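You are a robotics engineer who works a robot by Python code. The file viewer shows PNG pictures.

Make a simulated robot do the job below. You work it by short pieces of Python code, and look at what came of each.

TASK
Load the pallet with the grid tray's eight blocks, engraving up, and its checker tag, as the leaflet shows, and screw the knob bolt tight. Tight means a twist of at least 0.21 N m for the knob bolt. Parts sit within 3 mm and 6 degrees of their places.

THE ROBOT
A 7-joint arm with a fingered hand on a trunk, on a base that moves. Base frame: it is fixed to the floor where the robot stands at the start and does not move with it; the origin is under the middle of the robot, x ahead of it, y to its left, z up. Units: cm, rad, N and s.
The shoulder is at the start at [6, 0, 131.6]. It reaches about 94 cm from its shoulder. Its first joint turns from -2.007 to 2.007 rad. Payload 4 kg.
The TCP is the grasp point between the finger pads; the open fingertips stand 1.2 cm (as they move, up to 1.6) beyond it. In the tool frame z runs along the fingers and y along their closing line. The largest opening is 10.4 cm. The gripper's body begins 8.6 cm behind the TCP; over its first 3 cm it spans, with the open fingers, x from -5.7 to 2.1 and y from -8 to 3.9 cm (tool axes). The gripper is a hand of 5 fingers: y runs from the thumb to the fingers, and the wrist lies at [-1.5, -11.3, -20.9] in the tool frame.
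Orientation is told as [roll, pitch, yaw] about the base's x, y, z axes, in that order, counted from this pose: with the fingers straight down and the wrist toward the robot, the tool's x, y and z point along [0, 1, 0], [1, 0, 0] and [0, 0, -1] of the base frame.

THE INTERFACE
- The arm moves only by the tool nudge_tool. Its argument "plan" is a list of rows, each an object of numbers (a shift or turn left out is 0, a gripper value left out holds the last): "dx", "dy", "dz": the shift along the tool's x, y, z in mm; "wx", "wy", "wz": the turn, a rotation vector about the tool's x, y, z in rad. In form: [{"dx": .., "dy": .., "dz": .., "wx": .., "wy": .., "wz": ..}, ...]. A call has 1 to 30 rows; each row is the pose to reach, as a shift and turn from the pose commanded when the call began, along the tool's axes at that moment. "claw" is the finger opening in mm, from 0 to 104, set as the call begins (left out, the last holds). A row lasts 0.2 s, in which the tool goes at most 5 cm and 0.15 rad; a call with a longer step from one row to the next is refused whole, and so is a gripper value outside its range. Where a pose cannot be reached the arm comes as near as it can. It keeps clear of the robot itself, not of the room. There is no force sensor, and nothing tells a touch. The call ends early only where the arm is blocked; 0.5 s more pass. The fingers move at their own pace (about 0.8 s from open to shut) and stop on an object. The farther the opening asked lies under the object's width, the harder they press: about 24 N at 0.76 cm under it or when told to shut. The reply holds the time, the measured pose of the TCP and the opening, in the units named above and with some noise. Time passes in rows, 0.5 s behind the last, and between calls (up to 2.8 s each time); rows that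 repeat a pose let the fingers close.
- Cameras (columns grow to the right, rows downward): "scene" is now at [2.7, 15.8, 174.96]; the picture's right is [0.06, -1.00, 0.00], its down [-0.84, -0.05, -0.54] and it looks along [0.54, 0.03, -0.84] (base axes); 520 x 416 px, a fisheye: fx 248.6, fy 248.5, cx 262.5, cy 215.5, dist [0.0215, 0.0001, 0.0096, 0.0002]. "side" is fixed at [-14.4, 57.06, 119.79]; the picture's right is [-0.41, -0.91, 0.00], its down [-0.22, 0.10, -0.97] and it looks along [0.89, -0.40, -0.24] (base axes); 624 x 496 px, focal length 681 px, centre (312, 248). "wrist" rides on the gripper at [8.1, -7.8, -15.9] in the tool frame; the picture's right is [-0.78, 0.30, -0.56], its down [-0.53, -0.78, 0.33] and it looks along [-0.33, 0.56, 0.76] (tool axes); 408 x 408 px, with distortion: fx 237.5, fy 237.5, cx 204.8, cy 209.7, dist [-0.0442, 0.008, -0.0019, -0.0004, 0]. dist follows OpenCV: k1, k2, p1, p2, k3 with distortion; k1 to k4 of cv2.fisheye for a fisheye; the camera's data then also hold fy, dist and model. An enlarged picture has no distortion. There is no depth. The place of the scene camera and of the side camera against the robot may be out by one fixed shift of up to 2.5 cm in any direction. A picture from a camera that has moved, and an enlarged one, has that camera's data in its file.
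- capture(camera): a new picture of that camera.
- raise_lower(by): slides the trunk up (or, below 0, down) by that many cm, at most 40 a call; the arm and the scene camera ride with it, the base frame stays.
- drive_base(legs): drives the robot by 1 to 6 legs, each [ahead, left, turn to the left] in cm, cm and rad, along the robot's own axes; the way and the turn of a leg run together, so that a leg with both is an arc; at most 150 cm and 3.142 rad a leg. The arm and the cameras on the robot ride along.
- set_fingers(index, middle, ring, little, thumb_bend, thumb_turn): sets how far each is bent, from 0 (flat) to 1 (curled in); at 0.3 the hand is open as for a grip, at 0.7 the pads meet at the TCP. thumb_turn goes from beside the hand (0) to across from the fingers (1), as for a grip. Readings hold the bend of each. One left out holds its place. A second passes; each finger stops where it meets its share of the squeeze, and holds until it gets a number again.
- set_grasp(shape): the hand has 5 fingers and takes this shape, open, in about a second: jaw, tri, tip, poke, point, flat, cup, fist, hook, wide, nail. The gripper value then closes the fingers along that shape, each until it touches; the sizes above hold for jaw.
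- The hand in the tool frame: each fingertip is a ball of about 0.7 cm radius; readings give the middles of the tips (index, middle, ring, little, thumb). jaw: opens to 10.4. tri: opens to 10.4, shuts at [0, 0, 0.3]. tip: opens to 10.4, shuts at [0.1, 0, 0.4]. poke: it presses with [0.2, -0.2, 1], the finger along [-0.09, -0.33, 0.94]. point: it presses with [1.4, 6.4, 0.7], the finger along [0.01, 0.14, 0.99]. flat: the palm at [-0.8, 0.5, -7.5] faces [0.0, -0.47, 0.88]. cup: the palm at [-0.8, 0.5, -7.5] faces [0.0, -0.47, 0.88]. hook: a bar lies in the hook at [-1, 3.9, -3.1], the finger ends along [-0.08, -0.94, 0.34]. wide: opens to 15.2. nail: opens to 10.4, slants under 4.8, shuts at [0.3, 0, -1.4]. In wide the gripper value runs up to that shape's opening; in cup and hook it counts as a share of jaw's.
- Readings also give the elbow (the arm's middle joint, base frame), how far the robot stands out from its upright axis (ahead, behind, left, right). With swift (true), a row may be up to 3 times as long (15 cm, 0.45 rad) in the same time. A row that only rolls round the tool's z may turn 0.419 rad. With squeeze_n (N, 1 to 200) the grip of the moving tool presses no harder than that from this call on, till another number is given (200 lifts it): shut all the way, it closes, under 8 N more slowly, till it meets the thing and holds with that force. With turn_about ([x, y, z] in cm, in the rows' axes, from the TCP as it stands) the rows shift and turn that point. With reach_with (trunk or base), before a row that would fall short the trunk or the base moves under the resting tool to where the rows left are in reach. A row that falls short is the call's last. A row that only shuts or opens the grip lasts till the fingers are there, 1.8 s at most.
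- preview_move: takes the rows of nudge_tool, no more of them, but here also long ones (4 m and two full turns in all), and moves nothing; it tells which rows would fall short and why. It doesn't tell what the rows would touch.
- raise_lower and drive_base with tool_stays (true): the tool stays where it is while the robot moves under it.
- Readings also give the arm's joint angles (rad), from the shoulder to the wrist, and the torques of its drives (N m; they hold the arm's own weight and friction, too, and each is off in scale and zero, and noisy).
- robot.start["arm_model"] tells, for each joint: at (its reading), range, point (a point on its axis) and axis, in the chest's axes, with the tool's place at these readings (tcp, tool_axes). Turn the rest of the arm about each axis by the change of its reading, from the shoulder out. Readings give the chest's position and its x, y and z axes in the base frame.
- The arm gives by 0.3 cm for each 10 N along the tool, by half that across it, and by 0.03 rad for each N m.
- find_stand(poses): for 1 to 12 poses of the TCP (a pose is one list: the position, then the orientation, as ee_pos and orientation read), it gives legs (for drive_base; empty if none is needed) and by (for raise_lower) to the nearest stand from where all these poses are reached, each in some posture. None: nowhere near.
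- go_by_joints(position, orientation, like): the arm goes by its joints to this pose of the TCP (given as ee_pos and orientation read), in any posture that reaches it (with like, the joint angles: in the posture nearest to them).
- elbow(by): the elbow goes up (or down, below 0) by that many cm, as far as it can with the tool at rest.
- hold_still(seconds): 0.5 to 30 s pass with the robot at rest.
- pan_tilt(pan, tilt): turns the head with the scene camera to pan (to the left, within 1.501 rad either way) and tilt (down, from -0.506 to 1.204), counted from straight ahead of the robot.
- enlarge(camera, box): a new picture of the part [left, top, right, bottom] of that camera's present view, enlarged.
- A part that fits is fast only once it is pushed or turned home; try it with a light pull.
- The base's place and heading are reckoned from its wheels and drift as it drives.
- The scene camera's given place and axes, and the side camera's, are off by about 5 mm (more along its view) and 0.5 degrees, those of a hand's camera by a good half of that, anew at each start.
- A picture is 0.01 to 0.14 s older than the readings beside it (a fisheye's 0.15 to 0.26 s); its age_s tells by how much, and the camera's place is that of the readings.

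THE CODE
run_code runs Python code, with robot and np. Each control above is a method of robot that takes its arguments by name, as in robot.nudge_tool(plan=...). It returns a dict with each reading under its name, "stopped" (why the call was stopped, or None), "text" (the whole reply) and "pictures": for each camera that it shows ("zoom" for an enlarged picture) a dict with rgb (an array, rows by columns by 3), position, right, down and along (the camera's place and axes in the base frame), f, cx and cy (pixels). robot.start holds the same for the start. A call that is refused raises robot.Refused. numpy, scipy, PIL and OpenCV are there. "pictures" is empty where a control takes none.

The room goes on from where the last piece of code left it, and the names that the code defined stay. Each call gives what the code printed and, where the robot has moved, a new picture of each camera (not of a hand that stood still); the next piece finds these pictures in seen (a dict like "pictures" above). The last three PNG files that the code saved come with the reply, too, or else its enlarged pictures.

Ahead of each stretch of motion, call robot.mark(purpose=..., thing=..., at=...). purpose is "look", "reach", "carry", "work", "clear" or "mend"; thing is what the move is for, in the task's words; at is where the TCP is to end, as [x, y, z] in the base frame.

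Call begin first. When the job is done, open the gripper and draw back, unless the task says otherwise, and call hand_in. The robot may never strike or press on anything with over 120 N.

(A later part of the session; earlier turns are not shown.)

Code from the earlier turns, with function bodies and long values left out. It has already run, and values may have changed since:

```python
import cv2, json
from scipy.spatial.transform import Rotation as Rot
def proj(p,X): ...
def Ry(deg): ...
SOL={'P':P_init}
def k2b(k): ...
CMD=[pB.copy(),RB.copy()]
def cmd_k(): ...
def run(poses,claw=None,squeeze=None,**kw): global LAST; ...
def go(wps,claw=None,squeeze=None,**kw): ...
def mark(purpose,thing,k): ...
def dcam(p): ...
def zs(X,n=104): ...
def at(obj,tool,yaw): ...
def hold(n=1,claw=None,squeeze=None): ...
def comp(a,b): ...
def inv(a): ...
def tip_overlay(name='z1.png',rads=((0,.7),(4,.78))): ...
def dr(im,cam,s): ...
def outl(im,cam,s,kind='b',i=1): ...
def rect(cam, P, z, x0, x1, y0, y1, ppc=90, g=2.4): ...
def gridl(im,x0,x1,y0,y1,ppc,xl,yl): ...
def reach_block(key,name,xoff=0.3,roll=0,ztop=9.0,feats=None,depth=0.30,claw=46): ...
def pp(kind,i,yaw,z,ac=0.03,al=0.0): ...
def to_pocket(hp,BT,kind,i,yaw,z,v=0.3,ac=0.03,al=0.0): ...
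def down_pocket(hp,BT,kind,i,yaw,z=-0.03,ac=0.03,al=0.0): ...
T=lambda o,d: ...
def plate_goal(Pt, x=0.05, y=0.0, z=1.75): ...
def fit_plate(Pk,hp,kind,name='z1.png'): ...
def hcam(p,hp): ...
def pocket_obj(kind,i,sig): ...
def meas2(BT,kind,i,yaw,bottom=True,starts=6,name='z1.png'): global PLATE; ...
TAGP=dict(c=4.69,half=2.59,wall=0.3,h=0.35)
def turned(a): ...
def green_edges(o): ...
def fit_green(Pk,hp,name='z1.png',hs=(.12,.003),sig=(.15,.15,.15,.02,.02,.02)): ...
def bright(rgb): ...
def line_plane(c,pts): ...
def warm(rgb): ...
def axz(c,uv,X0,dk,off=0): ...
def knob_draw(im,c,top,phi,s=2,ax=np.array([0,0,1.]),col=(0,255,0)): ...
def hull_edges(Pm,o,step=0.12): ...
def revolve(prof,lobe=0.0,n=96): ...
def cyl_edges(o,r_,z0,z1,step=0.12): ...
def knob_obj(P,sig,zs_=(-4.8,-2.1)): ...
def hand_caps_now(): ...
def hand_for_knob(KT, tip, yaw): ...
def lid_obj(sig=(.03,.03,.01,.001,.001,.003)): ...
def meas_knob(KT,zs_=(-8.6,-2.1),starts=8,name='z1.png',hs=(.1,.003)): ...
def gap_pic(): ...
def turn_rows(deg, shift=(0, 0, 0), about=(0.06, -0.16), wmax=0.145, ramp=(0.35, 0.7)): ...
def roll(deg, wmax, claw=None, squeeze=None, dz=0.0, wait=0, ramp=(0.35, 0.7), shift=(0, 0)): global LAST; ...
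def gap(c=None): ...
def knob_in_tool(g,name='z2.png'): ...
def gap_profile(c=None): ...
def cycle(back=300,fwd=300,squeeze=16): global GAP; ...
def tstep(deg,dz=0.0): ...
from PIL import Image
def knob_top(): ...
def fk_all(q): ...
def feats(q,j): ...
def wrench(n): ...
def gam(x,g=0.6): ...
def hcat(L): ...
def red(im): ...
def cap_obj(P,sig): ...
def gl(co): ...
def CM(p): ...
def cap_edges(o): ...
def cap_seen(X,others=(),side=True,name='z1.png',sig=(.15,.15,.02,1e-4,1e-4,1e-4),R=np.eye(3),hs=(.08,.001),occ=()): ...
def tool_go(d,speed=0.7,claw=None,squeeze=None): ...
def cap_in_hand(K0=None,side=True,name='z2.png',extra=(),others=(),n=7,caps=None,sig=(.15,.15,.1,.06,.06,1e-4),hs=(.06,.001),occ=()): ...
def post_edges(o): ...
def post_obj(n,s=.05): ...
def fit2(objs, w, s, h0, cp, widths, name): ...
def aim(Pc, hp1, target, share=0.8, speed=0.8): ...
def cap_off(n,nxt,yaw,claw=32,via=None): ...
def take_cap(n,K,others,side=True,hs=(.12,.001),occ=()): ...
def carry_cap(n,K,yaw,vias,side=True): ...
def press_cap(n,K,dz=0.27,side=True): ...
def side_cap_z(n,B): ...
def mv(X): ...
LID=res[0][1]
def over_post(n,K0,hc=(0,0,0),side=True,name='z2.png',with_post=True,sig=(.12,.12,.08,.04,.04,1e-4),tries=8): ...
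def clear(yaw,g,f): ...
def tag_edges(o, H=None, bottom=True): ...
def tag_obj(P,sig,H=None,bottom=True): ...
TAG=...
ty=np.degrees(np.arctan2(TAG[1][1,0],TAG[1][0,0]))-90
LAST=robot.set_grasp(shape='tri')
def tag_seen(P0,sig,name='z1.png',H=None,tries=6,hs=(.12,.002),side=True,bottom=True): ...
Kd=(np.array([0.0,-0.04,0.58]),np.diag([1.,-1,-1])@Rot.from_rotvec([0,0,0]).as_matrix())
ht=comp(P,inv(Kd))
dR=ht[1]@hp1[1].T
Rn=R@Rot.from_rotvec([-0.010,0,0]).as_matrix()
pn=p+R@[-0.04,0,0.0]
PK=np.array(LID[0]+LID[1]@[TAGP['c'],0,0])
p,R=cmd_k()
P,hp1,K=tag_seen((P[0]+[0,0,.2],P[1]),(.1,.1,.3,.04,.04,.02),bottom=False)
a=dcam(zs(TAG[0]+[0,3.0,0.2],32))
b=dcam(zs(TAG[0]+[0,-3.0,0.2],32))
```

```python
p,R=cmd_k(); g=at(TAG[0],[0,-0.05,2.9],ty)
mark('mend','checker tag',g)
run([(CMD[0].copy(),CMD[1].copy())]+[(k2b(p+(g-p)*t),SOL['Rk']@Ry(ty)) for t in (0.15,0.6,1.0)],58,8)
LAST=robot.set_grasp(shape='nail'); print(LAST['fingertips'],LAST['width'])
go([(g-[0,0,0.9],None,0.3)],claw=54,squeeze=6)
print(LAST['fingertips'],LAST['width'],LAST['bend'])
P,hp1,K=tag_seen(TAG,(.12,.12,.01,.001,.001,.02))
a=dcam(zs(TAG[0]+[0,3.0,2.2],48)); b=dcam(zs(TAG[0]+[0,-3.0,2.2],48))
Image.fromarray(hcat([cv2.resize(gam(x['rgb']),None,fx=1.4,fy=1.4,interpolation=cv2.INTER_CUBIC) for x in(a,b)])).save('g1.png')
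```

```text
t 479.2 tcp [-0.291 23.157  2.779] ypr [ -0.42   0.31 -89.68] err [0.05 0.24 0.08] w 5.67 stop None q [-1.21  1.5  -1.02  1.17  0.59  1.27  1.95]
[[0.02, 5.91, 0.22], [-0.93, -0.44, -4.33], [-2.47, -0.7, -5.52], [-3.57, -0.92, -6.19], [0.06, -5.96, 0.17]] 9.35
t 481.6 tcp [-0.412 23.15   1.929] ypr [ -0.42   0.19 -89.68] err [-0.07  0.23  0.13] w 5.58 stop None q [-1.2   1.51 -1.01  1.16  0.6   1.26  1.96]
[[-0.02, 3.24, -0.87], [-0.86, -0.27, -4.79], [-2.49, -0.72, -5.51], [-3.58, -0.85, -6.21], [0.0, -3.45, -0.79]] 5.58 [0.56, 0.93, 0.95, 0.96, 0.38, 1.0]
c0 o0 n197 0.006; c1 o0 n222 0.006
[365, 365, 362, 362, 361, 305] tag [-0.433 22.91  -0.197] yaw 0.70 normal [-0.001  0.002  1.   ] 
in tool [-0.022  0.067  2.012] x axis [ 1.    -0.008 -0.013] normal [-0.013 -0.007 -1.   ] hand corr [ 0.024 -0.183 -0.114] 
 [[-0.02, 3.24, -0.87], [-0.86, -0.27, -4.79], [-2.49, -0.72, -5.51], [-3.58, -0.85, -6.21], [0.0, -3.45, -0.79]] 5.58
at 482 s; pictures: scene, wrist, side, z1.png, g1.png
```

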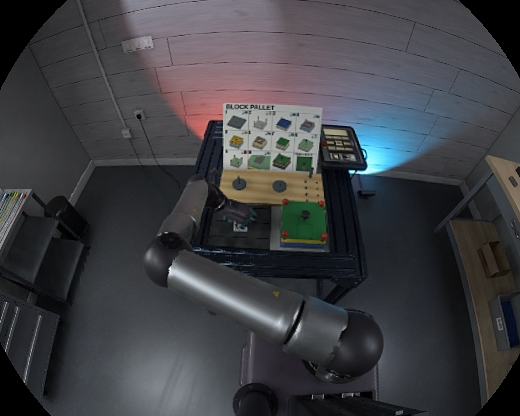

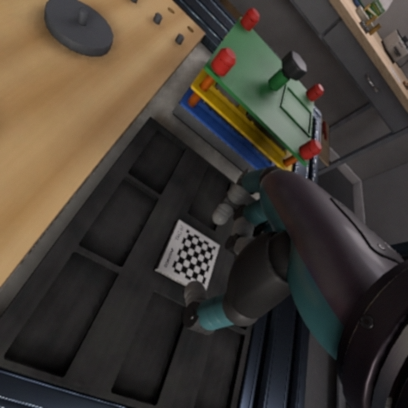

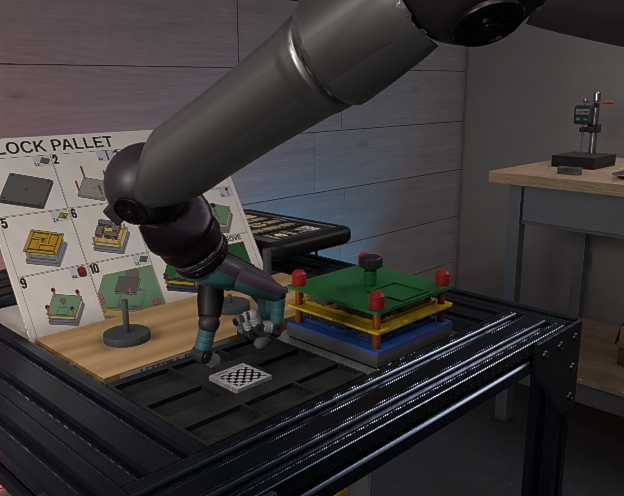

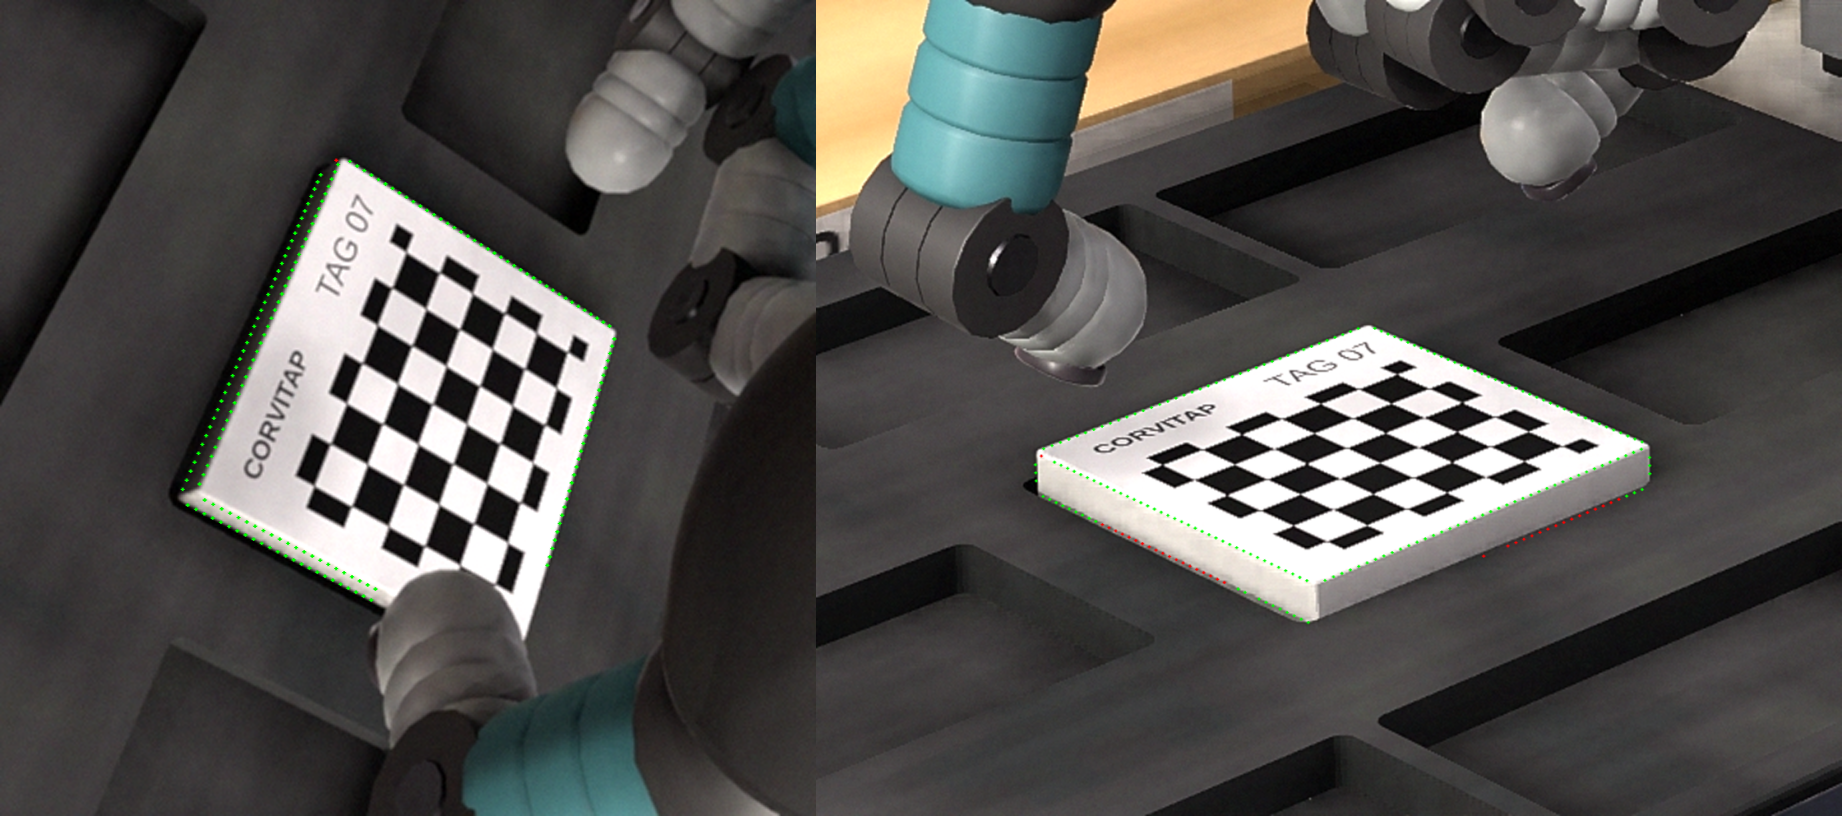

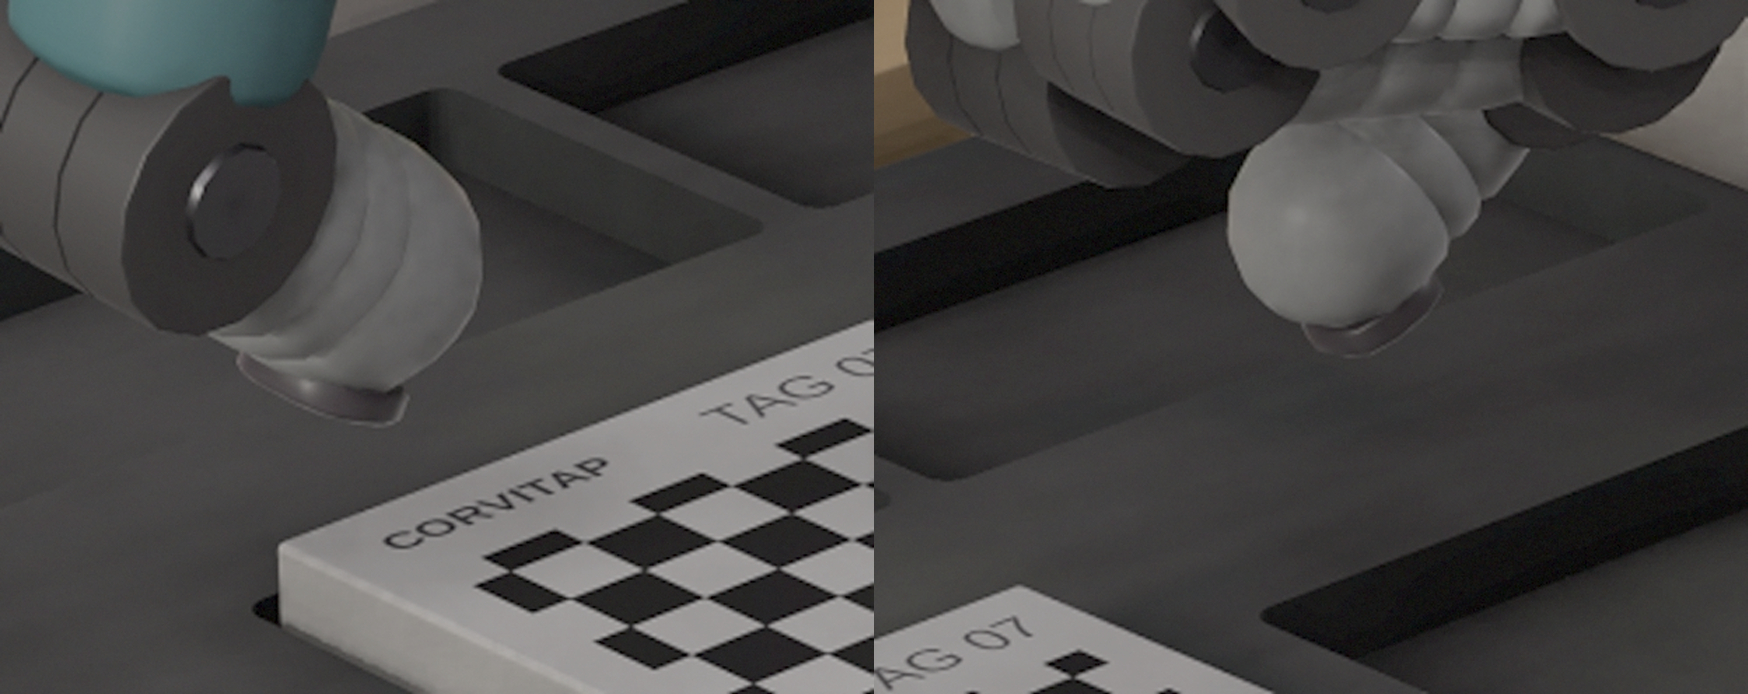

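```python
TAG=P
Kd=(np.array([0.03,-0.1,0.55]),np.diag([1.,-1,-1]))
ht=comp(P,inv(Kd)); p,R=cmd_k(); dR=ht[1]@hp1[1].T; print(Rot.from_matrix(dR).as_rotvec(),ht[0]-hp1[0])
go([(p+ht[0]-hp1[0],dR@R,0.7)],claw=47)
print(LAST['fingertips'],LAST['width'],LAST['bend'])
P,hp1,K=tag_seen(TAG,(.02,.02,.01,.001,.001,.003))
a=dcam(zs(TAG[0]+[0,3.0,0.7],40)); b=dcam(zs(TAG[0]+[0,-3.0,0.7],40))
def marks(c,sgn):
    im=cv2.resize(gam(c['rgb']),None,fx=1.4,fy=1.4,interpolation=cv2.INTER_CUBIC); f=np.array(LAST['fingertips'][4 if sgn<0 else 0])
    for dy in(-.4,-.2,0,.2,.4):
        for dz in(0,.8,1.0,1.2):
            if dz==0 and dy: continue
            u=proj(c,hp1[0]+hp1[1]@(f+[0,-sgn*dy,dz]))*1.4; cv2.circle(im,(int(u[0]),int(u[1])),3 if dy==0 else 2,(0,255,0) if dy<=0 else (255,255,0),-1)
    return im
Image.fromarray(hcat([marks(a,-1),marks(b,1)])).save('g1.png')
```

```text
[-0.007 -0.013  0.008] [-0.074 -0.156 -1.462]
t 482.9 tcp [-0.495 22.989  0.259] ypr [  0.15   0.31 -89.22] err [-0.08  0.23 -0.08] w 5.21 stop None q [-1.21  1.54 -1.    1.16  0.6   1.23  1.97]
[[0.07, 2.85, -1.04], [-0.91, -0.46, -5.09], [-2.42, -0.68, -5.88], [-3.5, -0.69, -6.48], [-0.02, -2.87, -1.19]] 5.21 [0.62, 0.96, 0.98, 0.98, 0.38, 1.0]
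c0 o0 n164 0.006; c1 o0 n185 0.007
[306, 304, 303, 303, 302, 277] tag [-0.44  22.912 -0.196] yaw 0.69 normal [-0.001  0.003  1.   ] 
in tool [ 0.007 -0.043  0.484] x axis [ 1.     0.001 -0.003] normal [-0.003 -0.01  -1.   ] hand corr [ 0.049 -0.123  0.029] 
 [[0.07, 2.85, -1.04], [-0.91, -0.46, -5.09], [-2.42, -0.68, -5.88], [-3.5, -0.69, -6.48], [-0.02, -2.87, -1.19]] 5.21
at 483 s; pictures: scene, wrist, side, z1.png, g1.png
```

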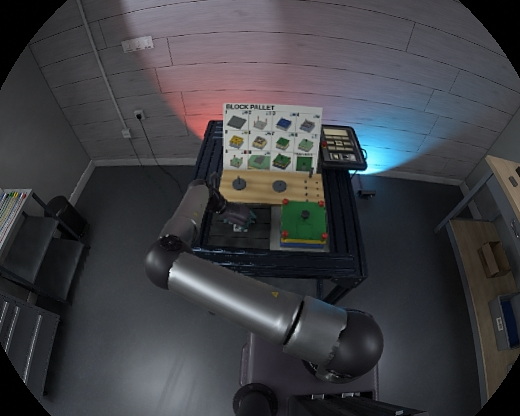

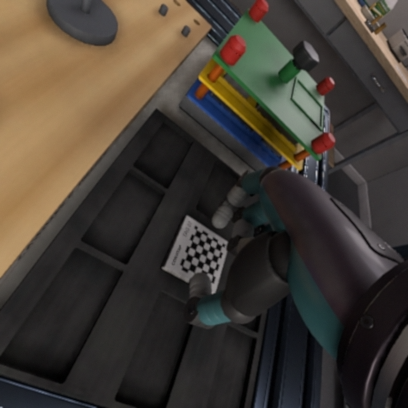

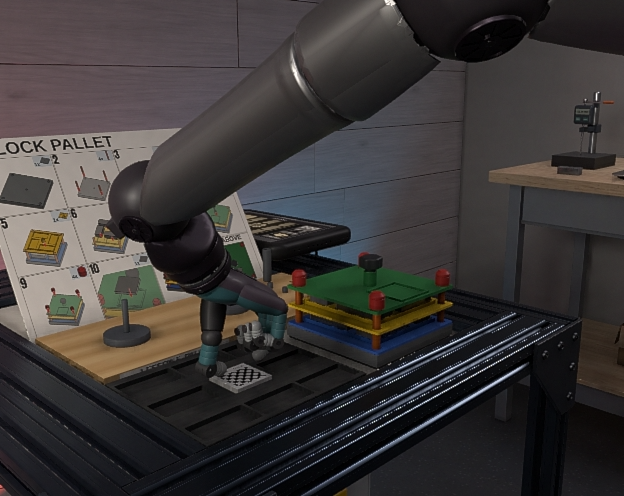

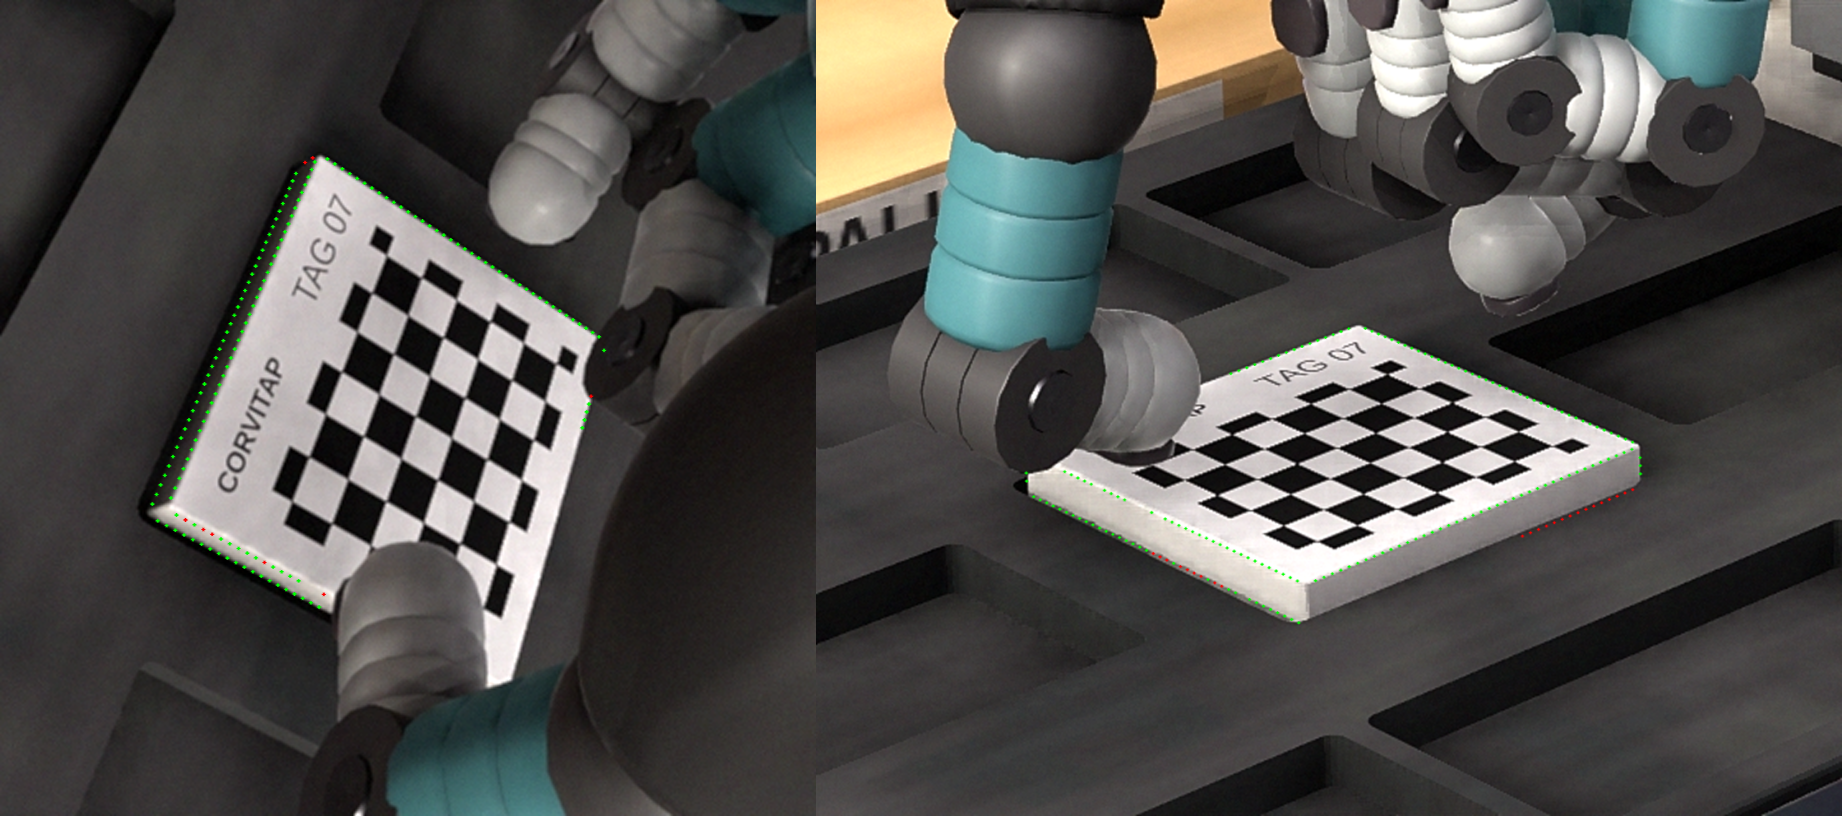

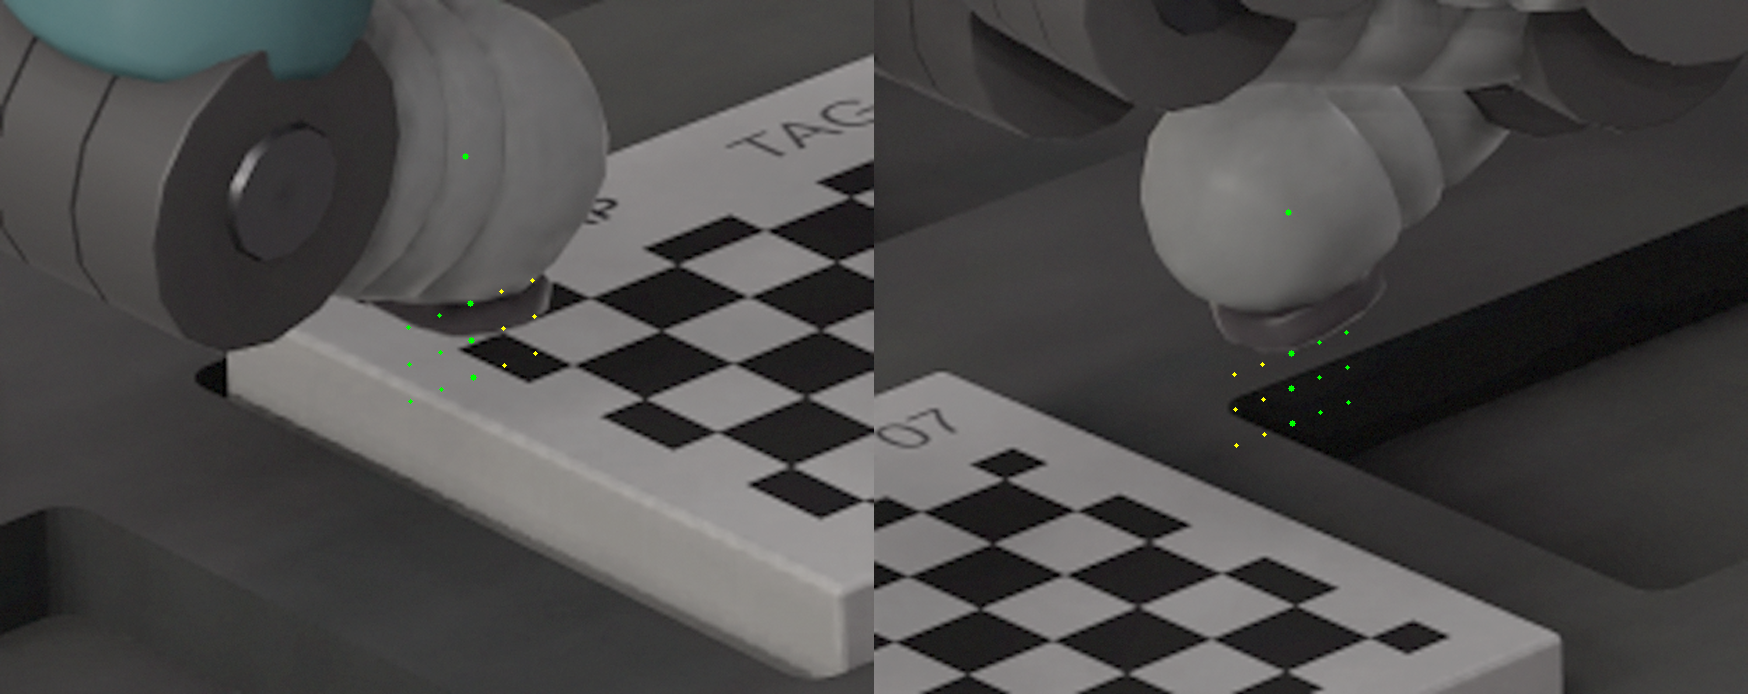

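```python
Kd=np.array([0.04,-0.02,-0.60])
p,R=cmd_k(); dd=K[0]-Kd; Rn=R@Rot.from_rotvec([-0.006,0,0]).as_matrix()
go([(p+R@dd,Rn,0.4)],claw=51,squeeze=7)
print(LAST['fingertips'],LAST['width'],LAST['joint torques'])
P,hp1,K=tag_seen(TAG,(.02,.02,.01,.001,.001,.003))
a=dcam(zs(TAG[0]+[0,3.0,0.3],36)); b=dcam(zs(TAG[0]+[0,-3.0,0.3],36))
Image.fromarray(hcat([cv2.resize(gam(x['rgb']),None,fx=1.4,fy=1.4,interpolation=cv2.INTER_CUBIC) for x in(a,b)])).save('g1.png')
```

```text
t 483.9 tcp [-0.421 23.1   -0.631] ypr [  0.32  -0.38 -89.16] err [0.02 0.32 0.12] w 5.07 stop None q [-1.2   1.56 -1.    1.14  0.6   1.23  1.99]
[[0.05, 3.3, -1.1], [-0.89, -0.42, -4.74], [-2.47, -0.69, -5.56], [-3.56, -0.89, -6.22], [0.01, -3.3, -1.32]] 5.07 [-0.02, -19.84, -7.28, -0.81, -0.81, 0.21, 0.13]
c0 o0 n161 0.010; c1 o0 n162 0.006
[263, 262, 261, 260, 260, 259] tag [-0.437 22.909 -0.196] yaw 0.70 normal [-0.001  0.003  1.   ] 
in tool [-0.004  0.037 -0.445] x axis [ 1.     0.001 -0.001] normal [-0.001  0.002 -1.   ] hand corr [-0.012 -0.157 -0.01 ] 
 [[0.05, 3.3, -1.1], [-0.89, -0.42, -4.74], [-2.47, -0.69, -5.56], [-3.56, -0.89, -6.22], [0.01, -3.3, -1.32]] 5.07
at 484 s; pictures: scene, wrist, side, z1.png, g1.png
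```

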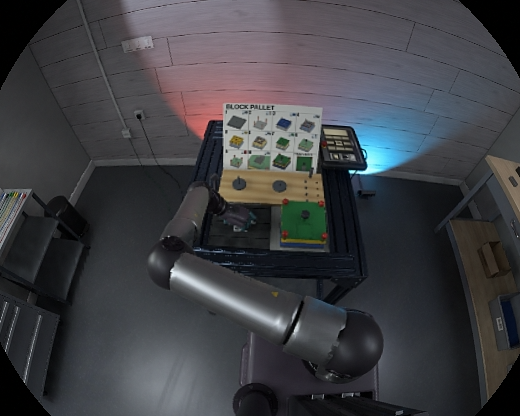

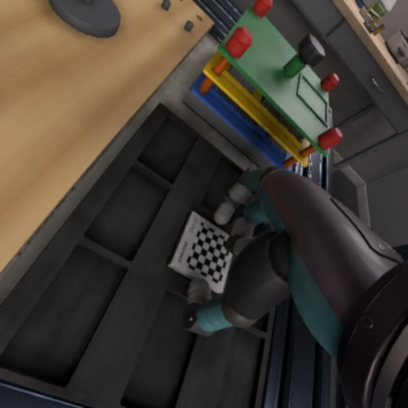

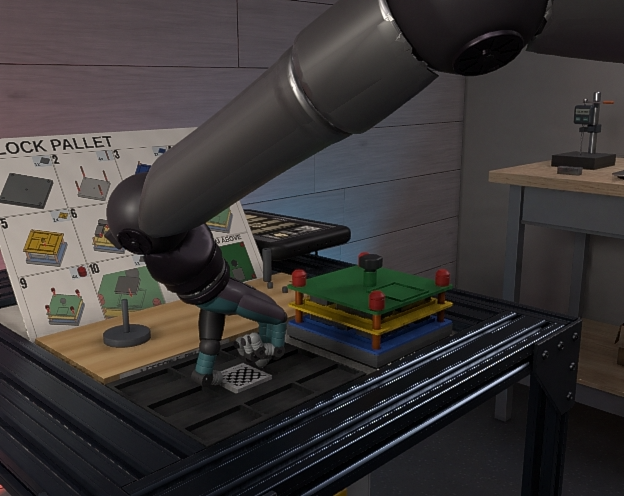

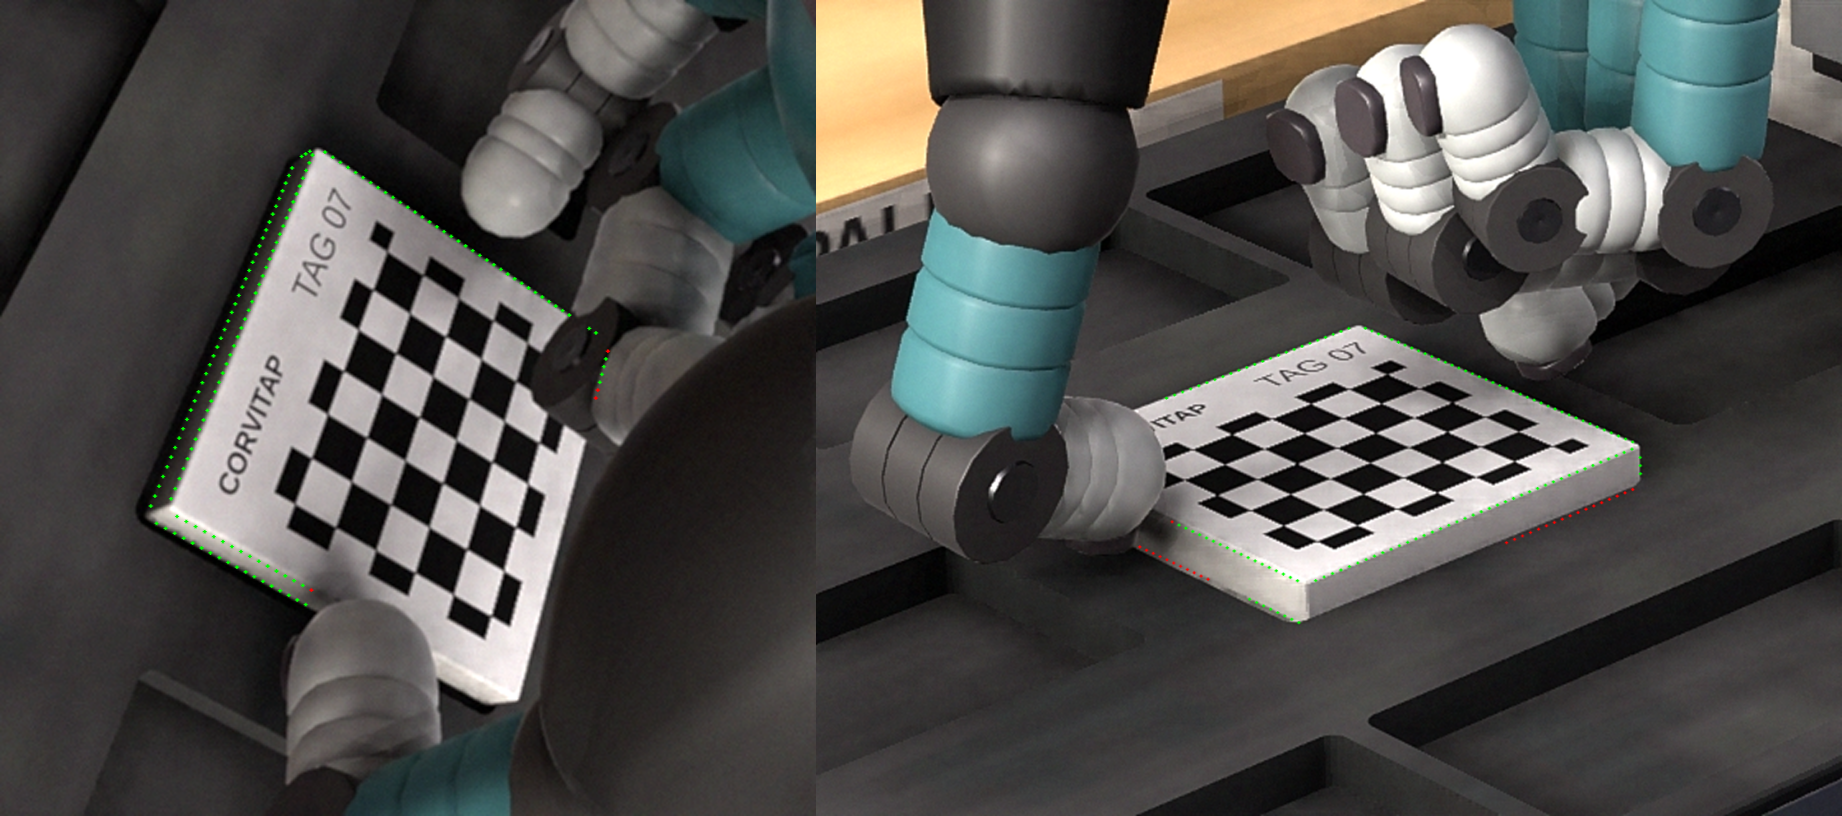

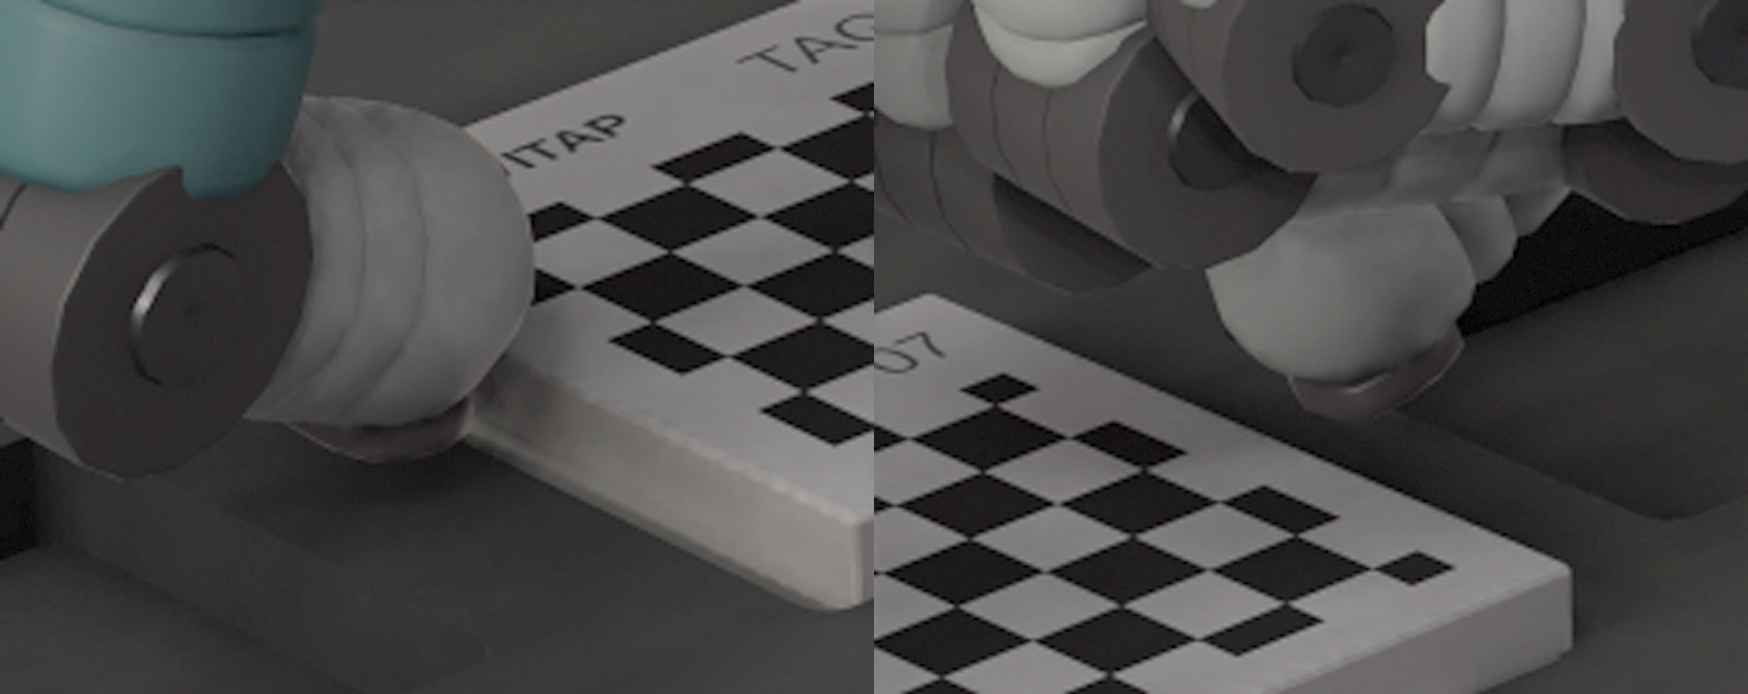

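```python
def nail_marks(P,hp1,name='g1.png',half=2.5):
    ims=[]
    for sgn,j in((1,4),(-1,0)):
        f=hp1[0]+hp1[1]@np.array(LAST['fingertips'][j]); L=P[1].T@(f-P[0]); print('tip',j,'in tag frame',L)
        c=dcam(zs(P[0]+P[1]@[0,sgn*2.9,0.2],28)); im=cv2.resize(gam(c['rgb']),None,fx=1.4,fy=1.4,interpolation=cv2.INTER_CUBIC)
        u=proj(c,f)*1.4; cv2.circle(im,(int(u[0]),int(u[1])),int((.75 if j==4 else .68)*c['f']*1.4/np.linalg.norm(f-c['position'])),(255,0,255),1)
        for y in(0,.25,.5,.75,1.0):
            for z in(0,-.25,-.5):
                u=proj(c,P[0]+P[1]@[L[0],sgn*(half+y),z])*1.4; cv2.circle(im,(int(u[0]),int(u[1])),3 if y==0 else 2,{0:(0,255,0),-.25:(255,255,0),-.5:(255,0,0)}[z],-1)
        ims.append(im)
    Image.fromarray(hcat(ims)).save(name)
nail_marks(P,hp1); tip_overlay('z2.png',((0,.68),(4,.75)))
```

```text
tip 4 in tag frame [0.01  3.338 0.868]
tip 0 in tag frame [ 0.057 -3.262  0.662]
at 484 s; pictures: g1.png, z2.png
```

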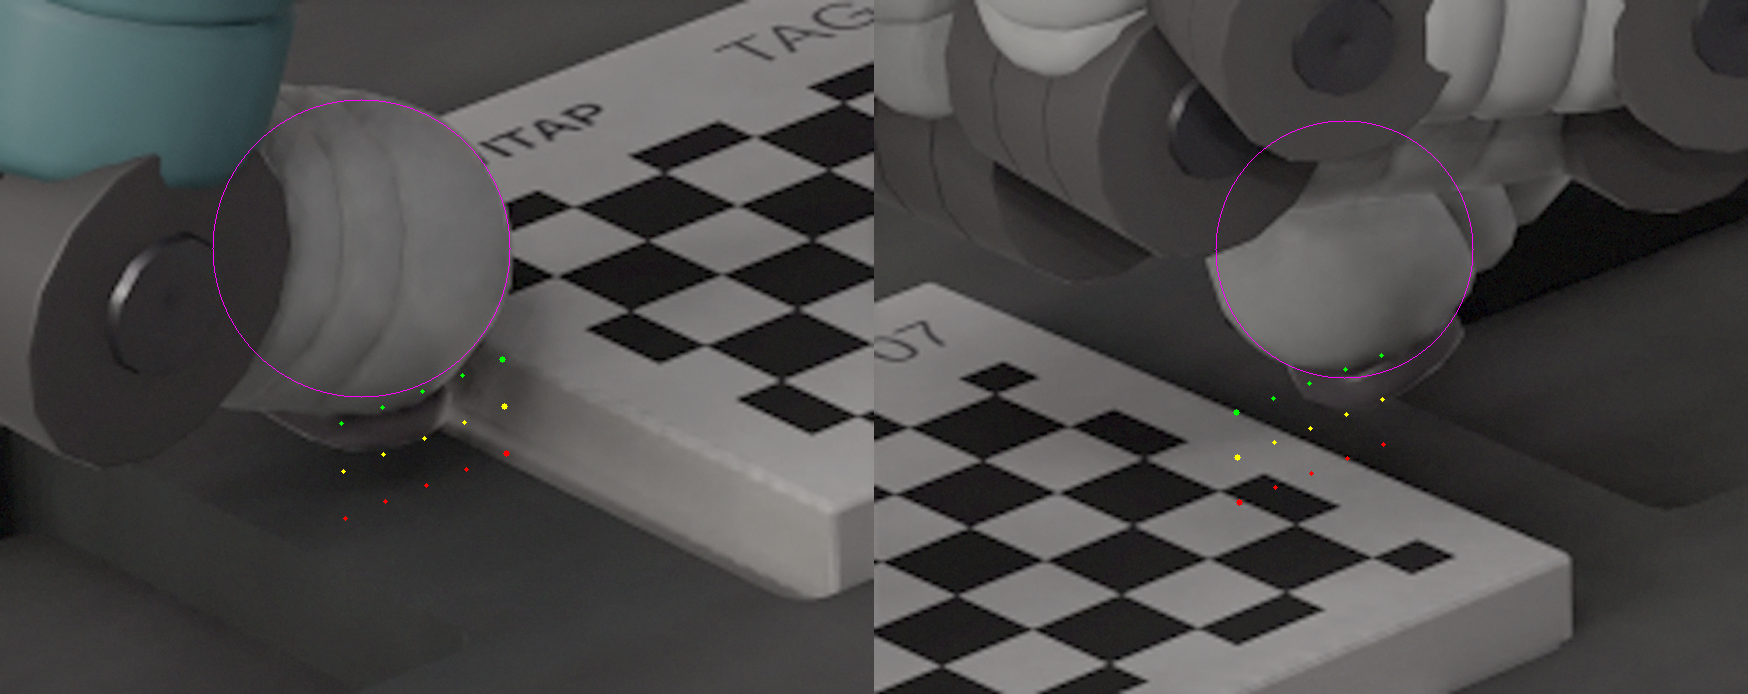

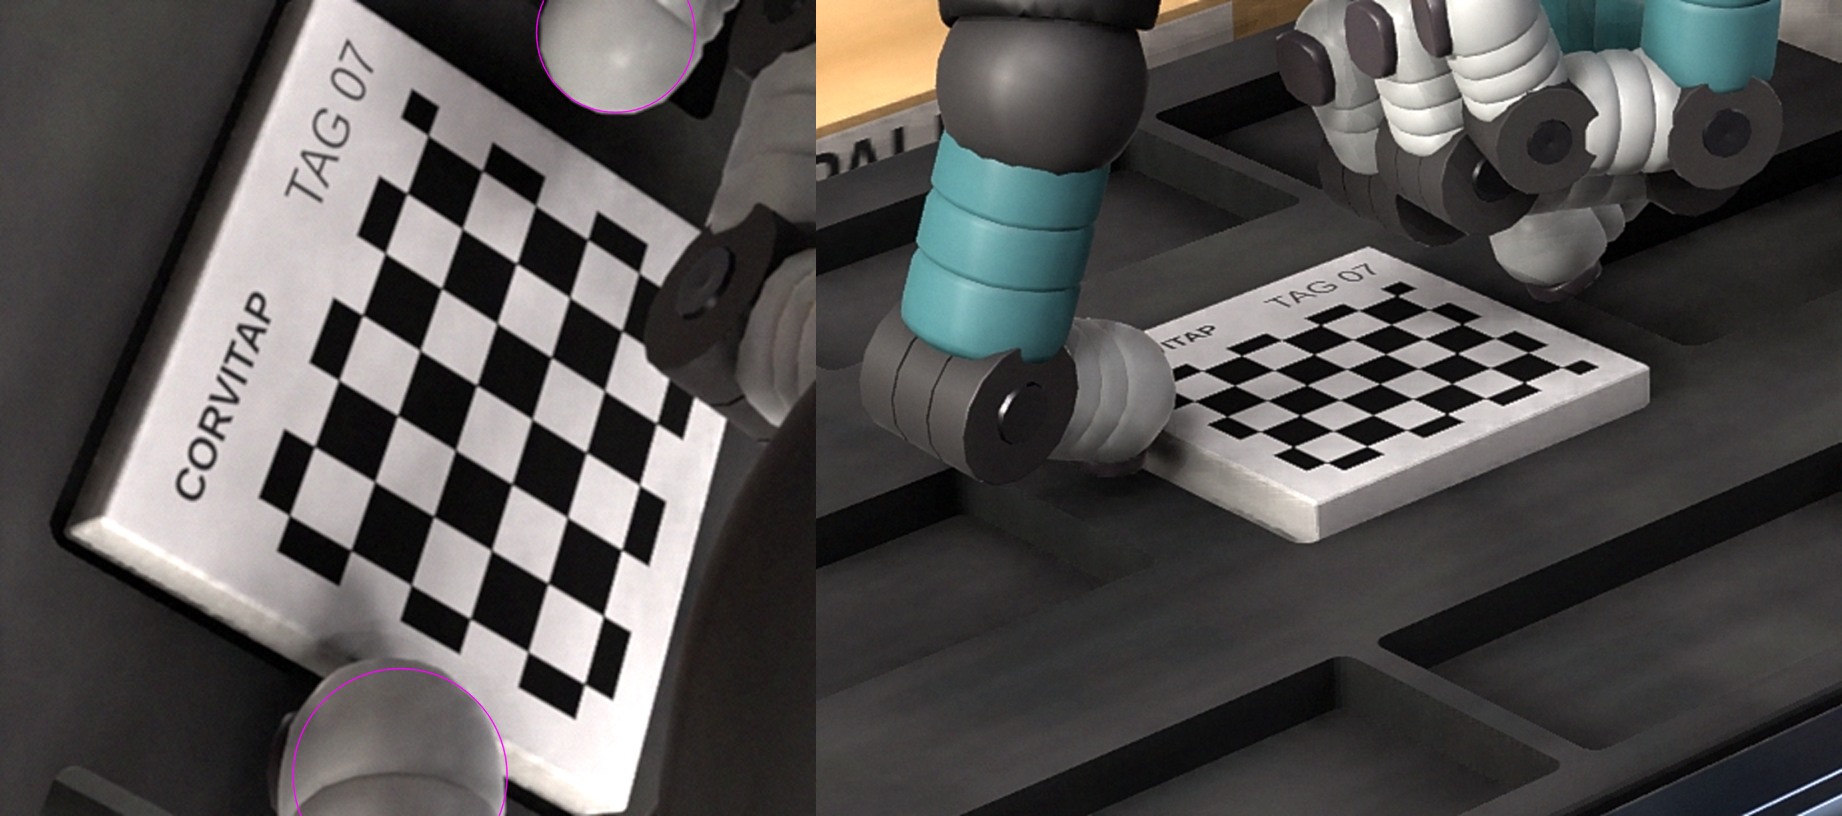

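```python
p,R=cmd_k(); go([(p+R@[0,0.04,0.37],None,0.3)])
print(LAST['joint torques'])
P,hp1,K=tag_seen(TAG,(.02,.02,.01,.001,.001,.003))
assert K[0][2]<-0.68
hold(2,0,7); print(LAST['joint torques'])
P,hp1,K=tag_seen(TAG,(.08,.08,.05,.01,.01,.01),bottom=False)
nail_marks(P,hp1)
```

```text
t 484.7 tcp [-0.436 22.892 -0.931] ypr [  0.32  -0.38 -89.16] err [0.   0.16 0.19] w 5.07 stop None q [-1.2   1.57 -0.99  1.13  0.6   1.23  1.99]
[0.2, -19.63, -6.83, -0.92, -0.78, 0.3, 0.08]
c0 o0 n150 0.009; c1 o0 n138 0.006
[244, 241, 241, 241, 241, 205] tag [-0.438 22.911 -0.196] yaw 0.70 normal [-0.001  0.003  1.   ] 
in tool [-0.006 -0.074 -0.801] x axis [ 1.     0.001 -0.   ] normal [-0.     0.002 -1.   ] hand corr [ 0.006 -0.058 -0.065] 
 [[0.05, 3.3, -1.1], [-0.89, -0.42, -4.74], [-2.47, -0.69, -5.56], [-3.56, -0.89, -6.22], [0.01, -3.3, -1.32]] 5.07
t 485.7 tcp [-0.314 23.017 -1.041] ypr [  0.32  -0.27 -88.99] err [0.12 0.28 0.08] w 4.35 stop None q [-1.2   1.57 -0.99  1.13  0.6   1.23  1.99]
[0.29, -19.86, -7.74, 0.23, -1.21, 0.35, 0.14]
c0 o0 n86 0.003; c1 o0 n99 0.003
[174, 173, 173, 172, 171, 171] tag [-0.462 22.92  -0.174] yaw 0.14 normal [-0.003  0.002  1.   ] 
in tool [-0.     0.043 -0.812] x axis [ 1.     0.014 -0.001] normal [-0.001  0.001 -1.   ] hand corr [-0.148 -0.057  0.055] 
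 [[0.07, 3.0, -1.36], [-0.94, -0.39, -5.2], [-2.57, -0.67, -5.96], [-3.57, -0.81, -6.61], [0.07, -3.01, -1.48]] 4.35
tip 4 in tag frame [0.028 3.054 0.666]
tip 0 in tag frame [ 0.112 -2.956  0.551]
at 486 s; pictures: scene, wrist, side, z1.png, g1.png
```

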